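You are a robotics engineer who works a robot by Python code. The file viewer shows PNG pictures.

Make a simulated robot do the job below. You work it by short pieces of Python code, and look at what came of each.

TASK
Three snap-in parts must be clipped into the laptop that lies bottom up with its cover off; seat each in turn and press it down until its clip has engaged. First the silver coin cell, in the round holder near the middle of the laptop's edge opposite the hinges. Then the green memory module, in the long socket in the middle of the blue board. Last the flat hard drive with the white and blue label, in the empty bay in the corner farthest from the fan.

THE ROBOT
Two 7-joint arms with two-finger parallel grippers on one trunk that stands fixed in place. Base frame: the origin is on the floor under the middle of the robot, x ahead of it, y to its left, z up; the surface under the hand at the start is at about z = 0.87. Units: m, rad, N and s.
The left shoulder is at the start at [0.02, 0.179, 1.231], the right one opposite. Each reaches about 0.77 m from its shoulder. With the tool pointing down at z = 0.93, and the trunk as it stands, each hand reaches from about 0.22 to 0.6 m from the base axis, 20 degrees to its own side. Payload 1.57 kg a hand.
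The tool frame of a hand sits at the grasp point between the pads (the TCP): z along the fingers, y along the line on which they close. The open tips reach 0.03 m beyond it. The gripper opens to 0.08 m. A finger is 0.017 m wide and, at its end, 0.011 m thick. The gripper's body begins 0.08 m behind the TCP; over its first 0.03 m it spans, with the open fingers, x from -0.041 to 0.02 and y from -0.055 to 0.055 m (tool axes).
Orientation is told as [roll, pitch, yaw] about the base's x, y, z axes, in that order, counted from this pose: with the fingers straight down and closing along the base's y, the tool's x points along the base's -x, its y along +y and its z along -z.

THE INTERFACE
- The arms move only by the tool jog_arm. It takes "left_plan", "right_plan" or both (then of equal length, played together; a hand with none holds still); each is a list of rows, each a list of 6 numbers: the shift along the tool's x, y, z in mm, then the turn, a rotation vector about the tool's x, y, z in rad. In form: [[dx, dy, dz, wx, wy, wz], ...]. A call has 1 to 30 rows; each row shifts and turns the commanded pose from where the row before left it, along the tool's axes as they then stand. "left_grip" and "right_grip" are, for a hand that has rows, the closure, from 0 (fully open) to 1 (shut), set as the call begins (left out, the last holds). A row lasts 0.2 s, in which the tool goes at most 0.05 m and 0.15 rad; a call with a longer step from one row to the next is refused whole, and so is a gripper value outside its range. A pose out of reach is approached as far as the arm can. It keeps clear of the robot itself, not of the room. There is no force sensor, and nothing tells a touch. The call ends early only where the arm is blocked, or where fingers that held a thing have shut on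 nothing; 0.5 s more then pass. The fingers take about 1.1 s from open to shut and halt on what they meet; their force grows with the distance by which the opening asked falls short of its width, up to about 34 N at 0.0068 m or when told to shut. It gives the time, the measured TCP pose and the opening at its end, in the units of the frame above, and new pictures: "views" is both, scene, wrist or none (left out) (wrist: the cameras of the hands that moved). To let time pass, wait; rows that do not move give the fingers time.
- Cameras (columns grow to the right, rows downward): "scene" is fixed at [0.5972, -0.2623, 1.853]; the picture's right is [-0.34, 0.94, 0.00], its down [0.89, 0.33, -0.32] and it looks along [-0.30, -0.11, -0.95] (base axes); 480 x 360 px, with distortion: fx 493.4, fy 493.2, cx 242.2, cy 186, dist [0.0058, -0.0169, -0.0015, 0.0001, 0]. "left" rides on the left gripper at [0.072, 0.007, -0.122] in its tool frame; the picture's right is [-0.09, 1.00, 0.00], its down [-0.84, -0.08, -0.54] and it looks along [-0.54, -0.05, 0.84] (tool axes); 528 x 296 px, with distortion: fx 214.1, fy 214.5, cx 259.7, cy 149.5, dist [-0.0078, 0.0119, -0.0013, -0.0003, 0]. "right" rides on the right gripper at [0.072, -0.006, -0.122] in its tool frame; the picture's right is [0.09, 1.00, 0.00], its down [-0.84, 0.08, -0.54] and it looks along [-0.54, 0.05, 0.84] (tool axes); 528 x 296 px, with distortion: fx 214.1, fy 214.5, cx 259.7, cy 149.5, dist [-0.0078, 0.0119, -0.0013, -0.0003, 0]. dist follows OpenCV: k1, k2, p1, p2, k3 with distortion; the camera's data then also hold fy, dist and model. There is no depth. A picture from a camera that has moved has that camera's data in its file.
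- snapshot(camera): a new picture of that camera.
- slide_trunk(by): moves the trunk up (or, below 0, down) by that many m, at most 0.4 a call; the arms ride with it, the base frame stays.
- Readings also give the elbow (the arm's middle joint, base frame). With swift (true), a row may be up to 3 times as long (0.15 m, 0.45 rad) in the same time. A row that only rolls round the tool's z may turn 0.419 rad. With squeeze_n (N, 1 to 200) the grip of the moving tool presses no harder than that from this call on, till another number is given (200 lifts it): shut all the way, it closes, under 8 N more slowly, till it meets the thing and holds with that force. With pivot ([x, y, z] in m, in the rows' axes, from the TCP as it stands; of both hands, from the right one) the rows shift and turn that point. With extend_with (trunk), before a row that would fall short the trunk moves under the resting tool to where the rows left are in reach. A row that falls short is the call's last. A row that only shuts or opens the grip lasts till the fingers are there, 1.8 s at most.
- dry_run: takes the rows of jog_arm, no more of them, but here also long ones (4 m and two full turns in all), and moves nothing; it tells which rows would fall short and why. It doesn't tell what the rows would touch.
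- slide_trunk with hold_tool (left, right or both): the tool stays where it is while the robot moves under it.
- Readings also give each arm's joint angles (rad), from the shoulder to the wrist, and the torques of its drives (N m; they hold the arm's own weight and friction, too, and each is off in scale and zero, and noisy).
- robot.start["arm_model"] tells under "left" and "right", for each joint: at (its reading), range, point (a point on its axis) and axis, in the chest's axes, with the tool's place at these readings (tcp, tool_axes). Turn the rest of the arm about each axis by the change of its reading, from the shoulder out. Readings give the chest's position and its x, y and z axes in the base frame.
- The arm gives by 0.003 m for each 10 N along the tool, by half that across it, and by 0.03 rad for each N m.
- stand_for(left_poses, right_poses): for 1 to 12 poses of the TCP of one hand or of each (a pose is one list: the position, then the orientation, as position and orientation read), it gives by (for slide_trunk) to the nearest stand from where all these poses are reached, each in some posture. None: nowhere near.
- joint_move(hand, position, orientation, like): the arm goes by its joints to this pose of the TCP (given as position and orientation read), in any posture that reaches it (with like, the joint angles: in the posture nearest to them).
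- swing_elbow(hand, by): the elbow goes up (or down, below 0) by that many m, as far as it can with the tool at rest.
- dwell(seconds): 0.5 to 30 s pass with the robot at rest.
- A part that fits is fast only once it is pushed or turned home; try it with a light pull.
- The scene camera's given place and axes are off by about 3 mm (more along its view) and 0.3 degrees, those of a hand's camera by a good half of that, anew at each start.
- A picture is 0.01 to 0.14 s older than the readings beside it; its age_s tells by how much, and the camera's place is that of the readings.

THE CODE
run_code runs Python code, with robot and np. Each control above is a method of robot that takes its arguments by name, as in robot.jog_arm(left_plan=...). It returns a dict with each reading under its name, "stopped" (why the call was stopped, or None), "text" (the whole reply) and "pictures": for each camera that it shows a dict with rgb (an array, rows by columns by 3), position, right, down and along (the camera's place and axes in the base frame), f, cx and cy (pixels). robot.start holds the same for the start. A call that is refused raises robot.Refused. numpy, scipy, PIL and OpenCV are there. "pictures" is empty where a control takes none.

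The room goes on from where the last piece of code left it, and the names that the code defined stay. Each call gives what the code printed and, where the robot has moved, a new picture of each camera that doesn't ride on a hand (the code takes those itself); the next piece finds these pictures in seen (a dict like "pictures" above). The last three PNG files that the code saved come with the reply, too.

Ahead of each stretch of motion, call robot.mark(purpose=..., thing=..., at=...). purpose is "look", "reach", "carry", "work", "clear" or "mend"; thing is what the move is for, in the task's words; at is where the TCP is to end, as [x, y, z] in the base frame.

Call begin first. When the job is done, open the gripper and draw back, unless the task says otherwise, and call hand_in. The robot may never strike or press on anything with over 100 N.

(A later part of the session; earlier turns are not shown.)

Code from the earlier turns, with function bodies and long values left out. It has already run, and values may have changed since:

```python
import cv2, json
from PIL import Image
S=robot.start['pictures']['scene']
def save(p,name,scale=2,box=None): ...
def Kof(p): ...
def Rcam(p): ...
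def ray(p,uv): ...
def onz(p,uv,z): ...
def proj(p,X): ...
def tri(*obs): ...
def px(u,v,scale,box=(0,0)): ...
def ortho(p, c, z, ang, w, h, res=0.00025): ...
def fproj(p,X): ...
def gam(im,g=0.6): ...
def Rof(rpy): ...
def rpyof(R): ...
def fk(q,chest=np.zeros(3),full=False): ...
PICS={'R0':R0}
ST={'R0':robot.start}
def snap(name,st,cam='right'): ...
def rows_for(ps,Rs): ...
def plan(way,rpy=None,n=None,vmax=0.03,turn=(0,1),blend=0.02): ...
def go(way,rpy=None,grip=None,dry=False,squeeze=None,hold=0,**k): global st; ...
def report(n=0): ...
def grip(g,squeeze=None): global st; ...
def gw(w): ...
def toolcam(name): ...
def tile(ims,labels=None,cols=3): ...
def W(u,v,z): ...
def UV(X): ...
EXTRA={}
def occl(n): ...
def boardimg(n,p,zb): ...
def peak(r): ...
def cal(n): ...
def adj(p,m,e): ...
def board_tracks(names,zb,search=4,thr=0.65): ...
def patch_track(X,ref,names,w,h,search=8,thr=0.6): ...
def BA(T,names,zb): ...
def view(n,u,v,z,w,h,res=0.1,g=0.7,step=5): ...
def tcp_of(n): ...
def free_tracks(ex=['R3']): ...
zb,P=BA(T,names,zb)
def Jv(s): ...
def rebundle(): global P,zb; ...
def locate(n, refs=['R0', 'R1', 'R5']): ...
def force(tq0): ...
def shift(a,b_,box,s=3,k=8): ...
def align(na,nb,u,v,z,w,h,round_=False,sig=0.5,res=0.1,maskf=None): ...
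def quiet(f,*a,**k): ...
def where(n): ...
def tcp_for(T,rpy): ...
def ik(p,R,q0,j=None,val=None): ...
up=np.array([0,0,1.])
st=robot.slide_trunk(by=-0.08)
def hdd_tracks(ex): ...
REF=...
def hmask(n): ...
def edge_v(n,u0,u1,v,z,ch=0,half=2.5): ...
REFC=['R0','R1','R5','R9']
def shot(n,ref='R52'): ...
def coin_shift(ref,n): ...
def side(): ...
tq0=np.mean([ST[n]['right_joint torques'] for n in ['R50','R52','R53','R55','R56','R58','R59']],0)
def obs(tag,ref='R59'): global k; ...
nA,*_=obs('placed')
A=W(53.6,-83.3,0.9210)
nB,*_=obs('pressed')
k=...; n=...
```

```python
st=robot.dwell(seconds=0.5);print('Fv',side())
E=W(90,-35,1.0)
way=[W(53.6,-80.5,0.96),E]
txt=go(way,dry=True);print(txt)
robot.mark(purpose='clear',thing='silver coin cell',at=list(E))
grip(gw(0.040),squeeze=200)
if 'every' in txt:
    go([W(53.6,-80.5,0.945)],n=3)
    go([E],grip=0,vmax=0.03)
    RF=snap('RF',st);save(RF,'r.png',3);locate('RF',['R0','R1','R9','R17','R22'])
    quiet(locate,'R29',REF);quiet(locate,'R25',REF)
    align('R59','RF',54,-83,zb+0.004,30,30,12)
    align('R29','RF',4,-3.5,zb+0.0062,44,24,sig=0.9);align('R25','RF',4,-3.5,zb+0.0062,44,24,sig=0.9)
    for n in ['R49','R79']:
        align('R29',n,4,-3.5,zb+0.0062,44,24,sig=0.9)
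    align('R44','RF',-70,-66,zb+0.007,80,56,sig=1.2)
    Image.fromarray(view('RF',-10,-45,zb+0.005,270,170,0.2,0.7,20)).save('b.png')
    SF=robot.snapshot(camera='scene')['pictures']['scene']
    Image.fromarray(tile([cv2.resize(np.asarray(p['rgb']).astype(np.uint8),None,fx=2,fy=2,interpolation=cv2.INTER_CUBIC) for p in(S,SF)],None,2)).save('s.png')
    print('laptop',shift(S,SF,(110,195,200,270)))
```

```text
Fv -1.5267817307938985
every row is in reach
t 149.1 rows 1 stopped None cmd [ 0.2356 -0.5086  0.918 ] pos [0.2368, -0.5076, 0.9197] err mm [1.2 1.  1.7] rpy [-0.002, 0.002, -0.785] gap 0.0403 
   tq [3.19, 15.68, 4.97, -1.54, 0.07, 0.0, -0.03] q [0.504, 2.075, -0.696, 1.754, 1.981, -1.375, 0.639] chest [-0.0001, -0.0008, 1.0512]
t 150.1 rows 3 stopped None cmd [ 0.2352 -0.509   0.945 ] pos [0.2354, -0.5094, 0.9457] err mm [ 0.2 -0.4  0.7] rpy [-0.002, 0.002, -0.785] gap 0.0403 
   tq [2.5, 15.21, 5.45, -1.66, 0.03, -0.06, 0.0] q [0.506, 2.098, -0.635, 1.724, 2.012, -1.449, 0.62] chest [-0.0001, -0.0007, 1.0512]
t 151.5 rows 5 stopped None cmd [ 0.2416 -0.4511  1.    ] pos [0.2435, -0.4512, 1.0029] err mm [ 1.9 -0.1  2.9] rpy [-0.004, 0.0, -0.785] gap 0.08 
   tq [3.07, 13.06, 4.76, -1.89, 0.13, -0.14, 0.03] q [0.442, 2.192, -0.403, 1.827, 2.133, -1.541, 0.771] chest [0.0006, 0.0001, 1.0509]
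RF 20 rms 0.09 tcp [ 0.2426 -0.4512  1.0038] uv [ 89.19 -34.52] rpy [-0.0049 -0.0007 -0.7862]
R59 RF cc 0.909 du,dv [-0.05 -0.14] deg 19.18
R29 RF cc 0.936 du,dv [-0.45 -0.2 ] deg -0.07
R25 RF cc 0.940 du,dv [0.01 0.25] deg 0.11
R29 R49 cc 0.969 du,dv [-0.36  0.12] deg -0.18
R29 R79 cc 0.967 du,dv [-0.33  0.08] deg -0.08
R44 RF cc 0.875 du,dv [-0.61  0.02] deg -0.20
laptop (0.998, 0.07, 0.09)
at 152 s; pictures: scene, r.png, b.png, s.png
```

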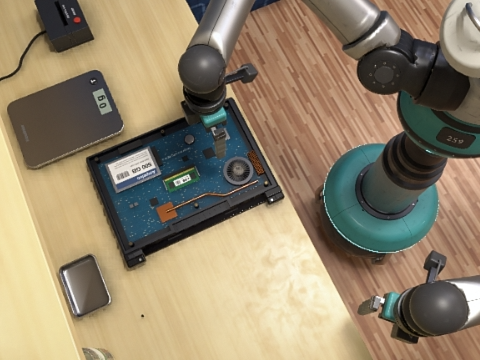

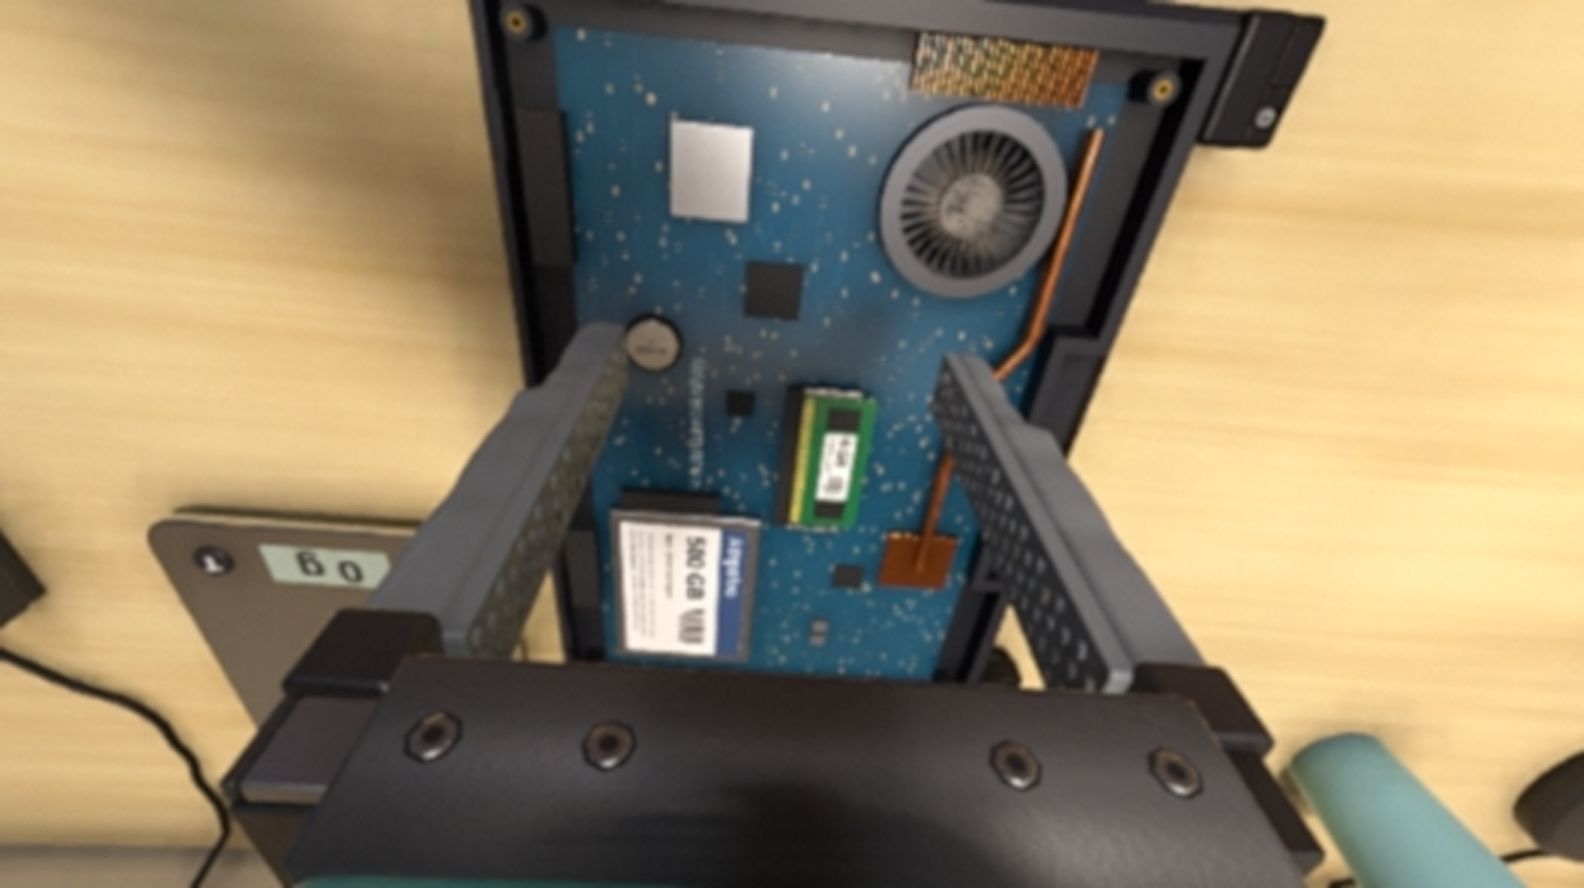

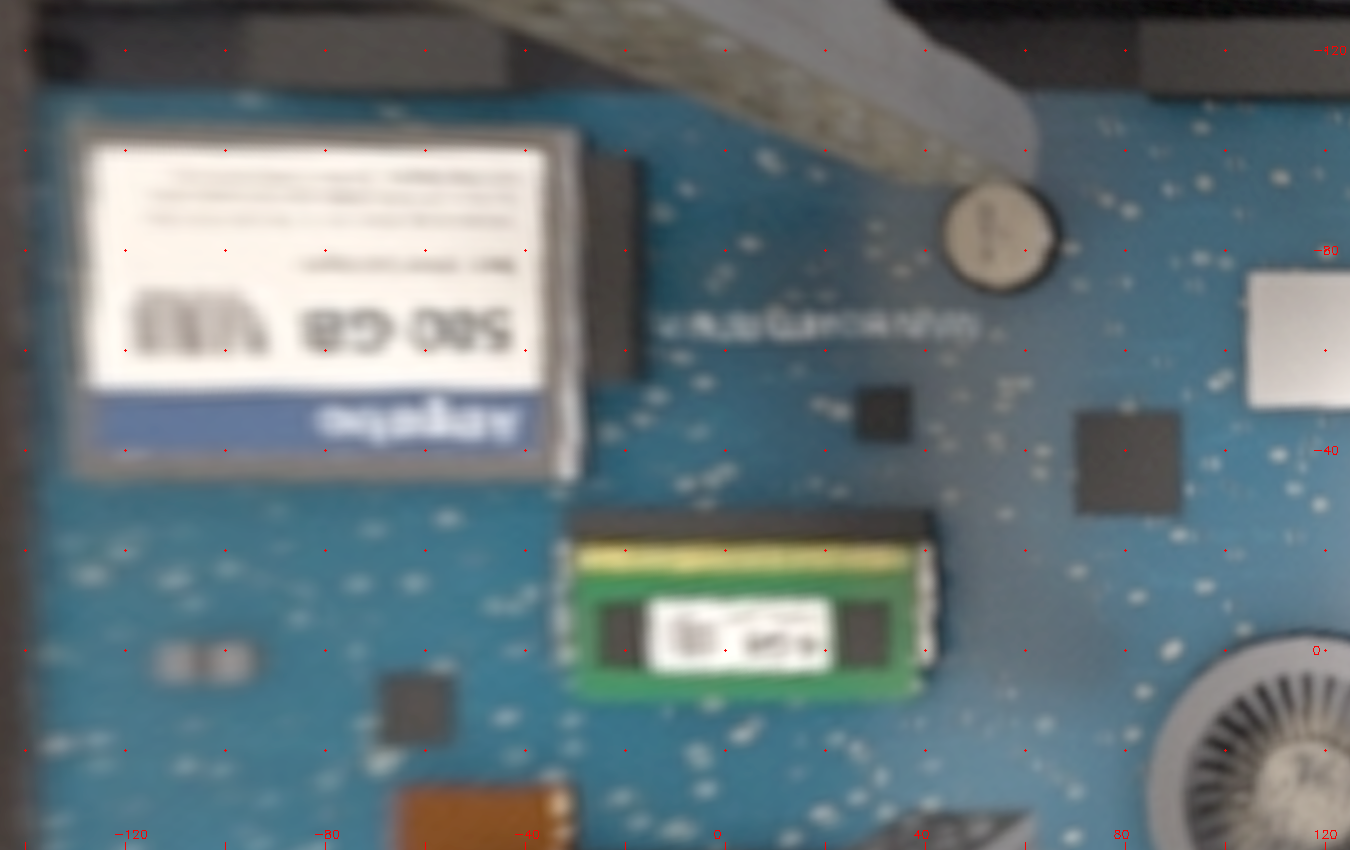

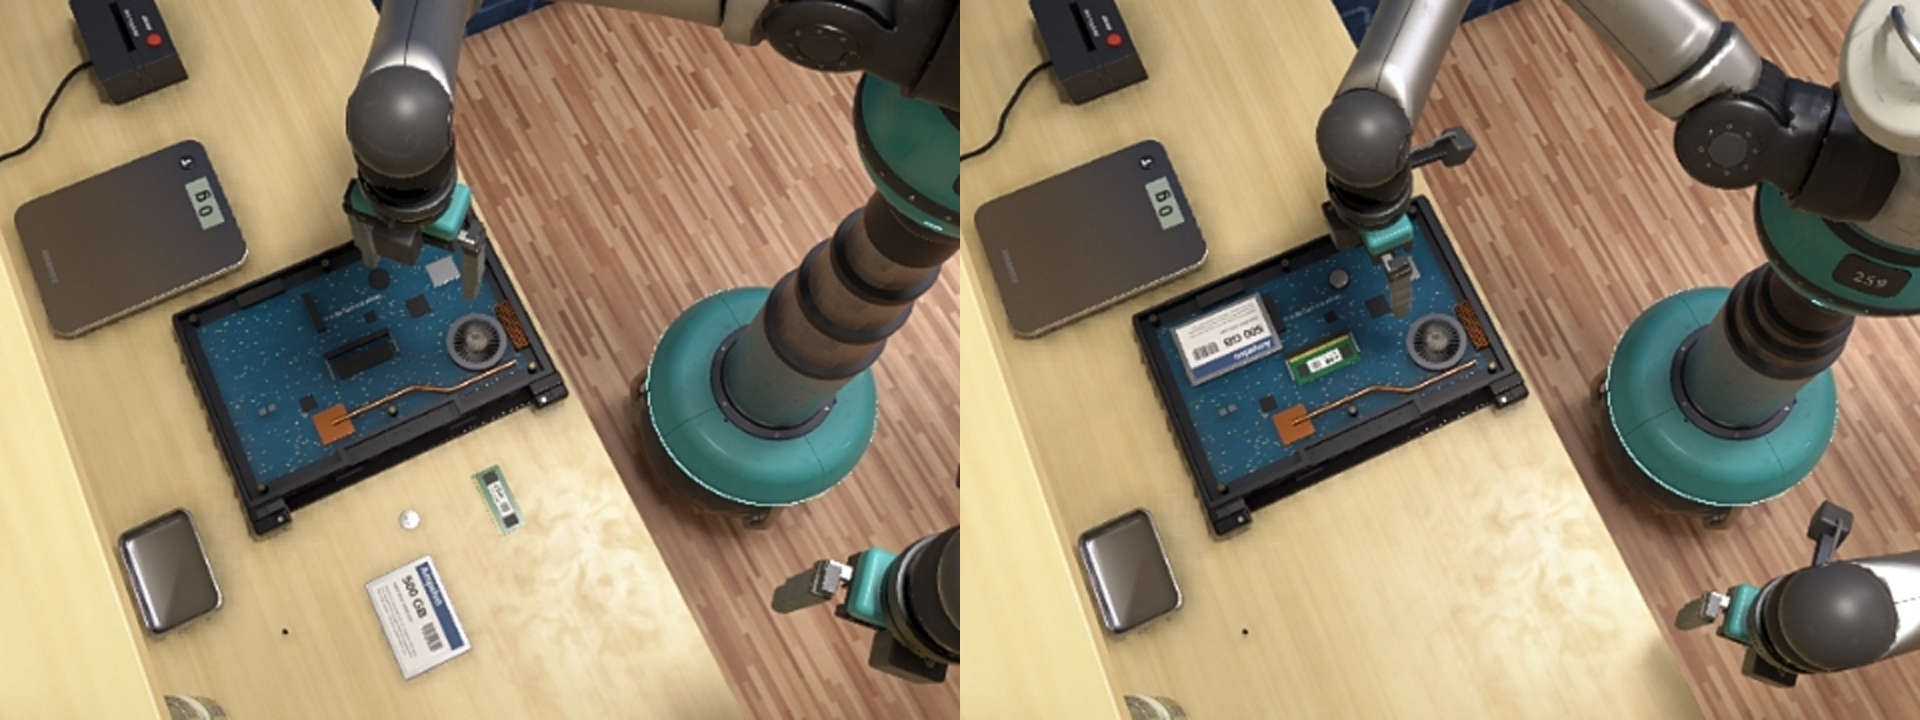

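```python
for z in [0.0062,0.0067]:
    for n in ['R30','R39','R40','R43','R49','RF']:
        align('R29',n,-15,-3.5,zb+z,20,24,sig=0.9)
Image.fromarray(tile([view(m,-20,-6,zb+0.0055,40,45,0.07,0.7) for m in ['R29','R39','R43']],None,3)).save('c.png')
```

```text
R29 R30 cc 0.998 du,dv [-0.07 -0.12] deg -0.07
R29 R39 cc 0.994 du,dv [0.   0.04] deg -0.58
R29 R40 cc 0.991 du,dv [-0.03  0.06] deg -0.27
R29 R43 cc 0.990 du,dv [0.01 0.02] deg 0.05
R29 R49 cc 0.965 du,dv [-0.59  0.19] deg -0.32
R29 RF cc 0.940 du,dv [-0.92 -0.13] deg -1.01
R29 R30 cc 0.998 du,dv [-0.06 -0.12] deg -0.07
R29 R39 cc 0.994 du,dv [0.   0.01] deg -0.57
R29 R40 cc 0.991 du,dv [-0.03  0.02] deg -0.27
R29 R43 cc 0.991 du,dv [ 0.01 -0.02] deg 0.06
R29 R49 cc 0.963 du,dv [-0.16  0.1 ] deg -0.35
R29 RF cc 0.940 du,dv [-0.57 -0.03] deg -1.05
at 152 s; pictures: c.png
```

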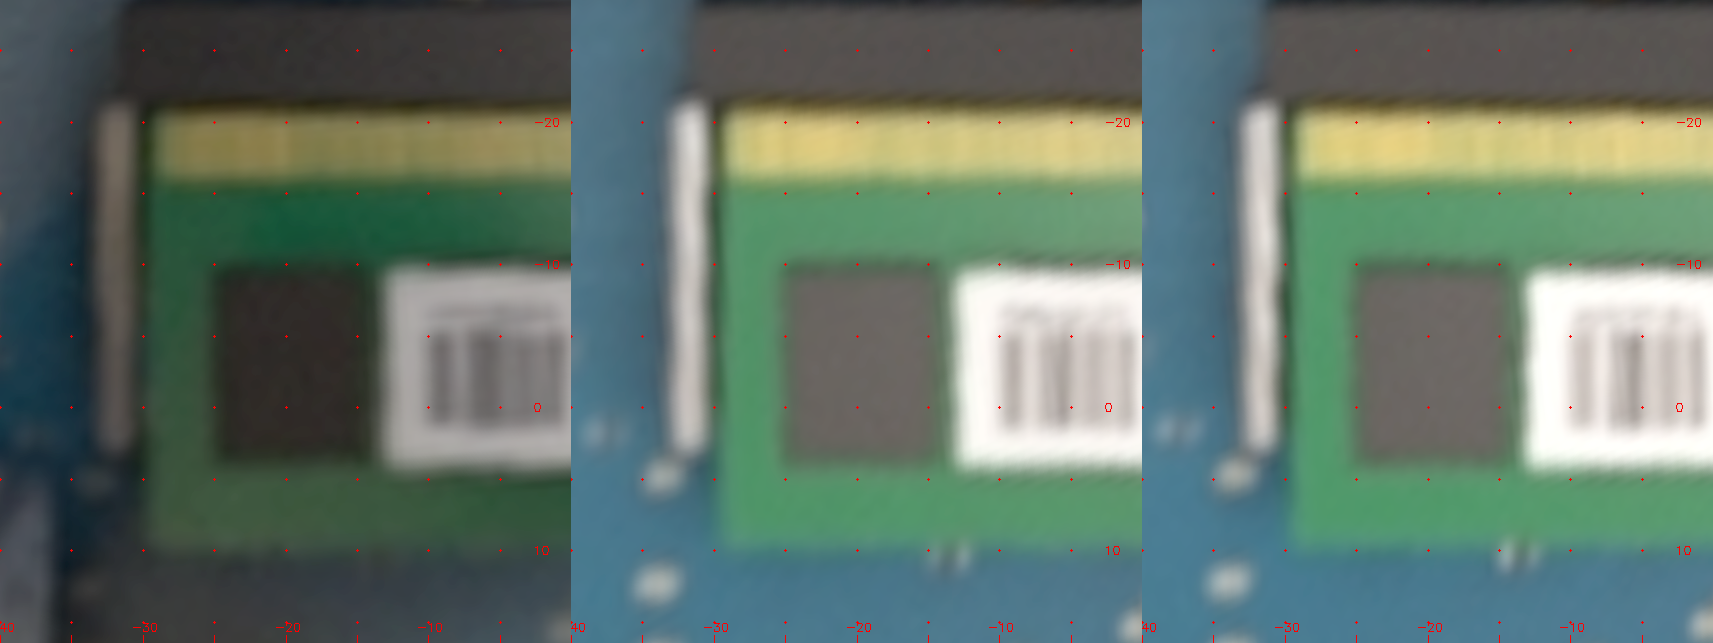

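Request:
hand_in()

```text
Handed in.
```

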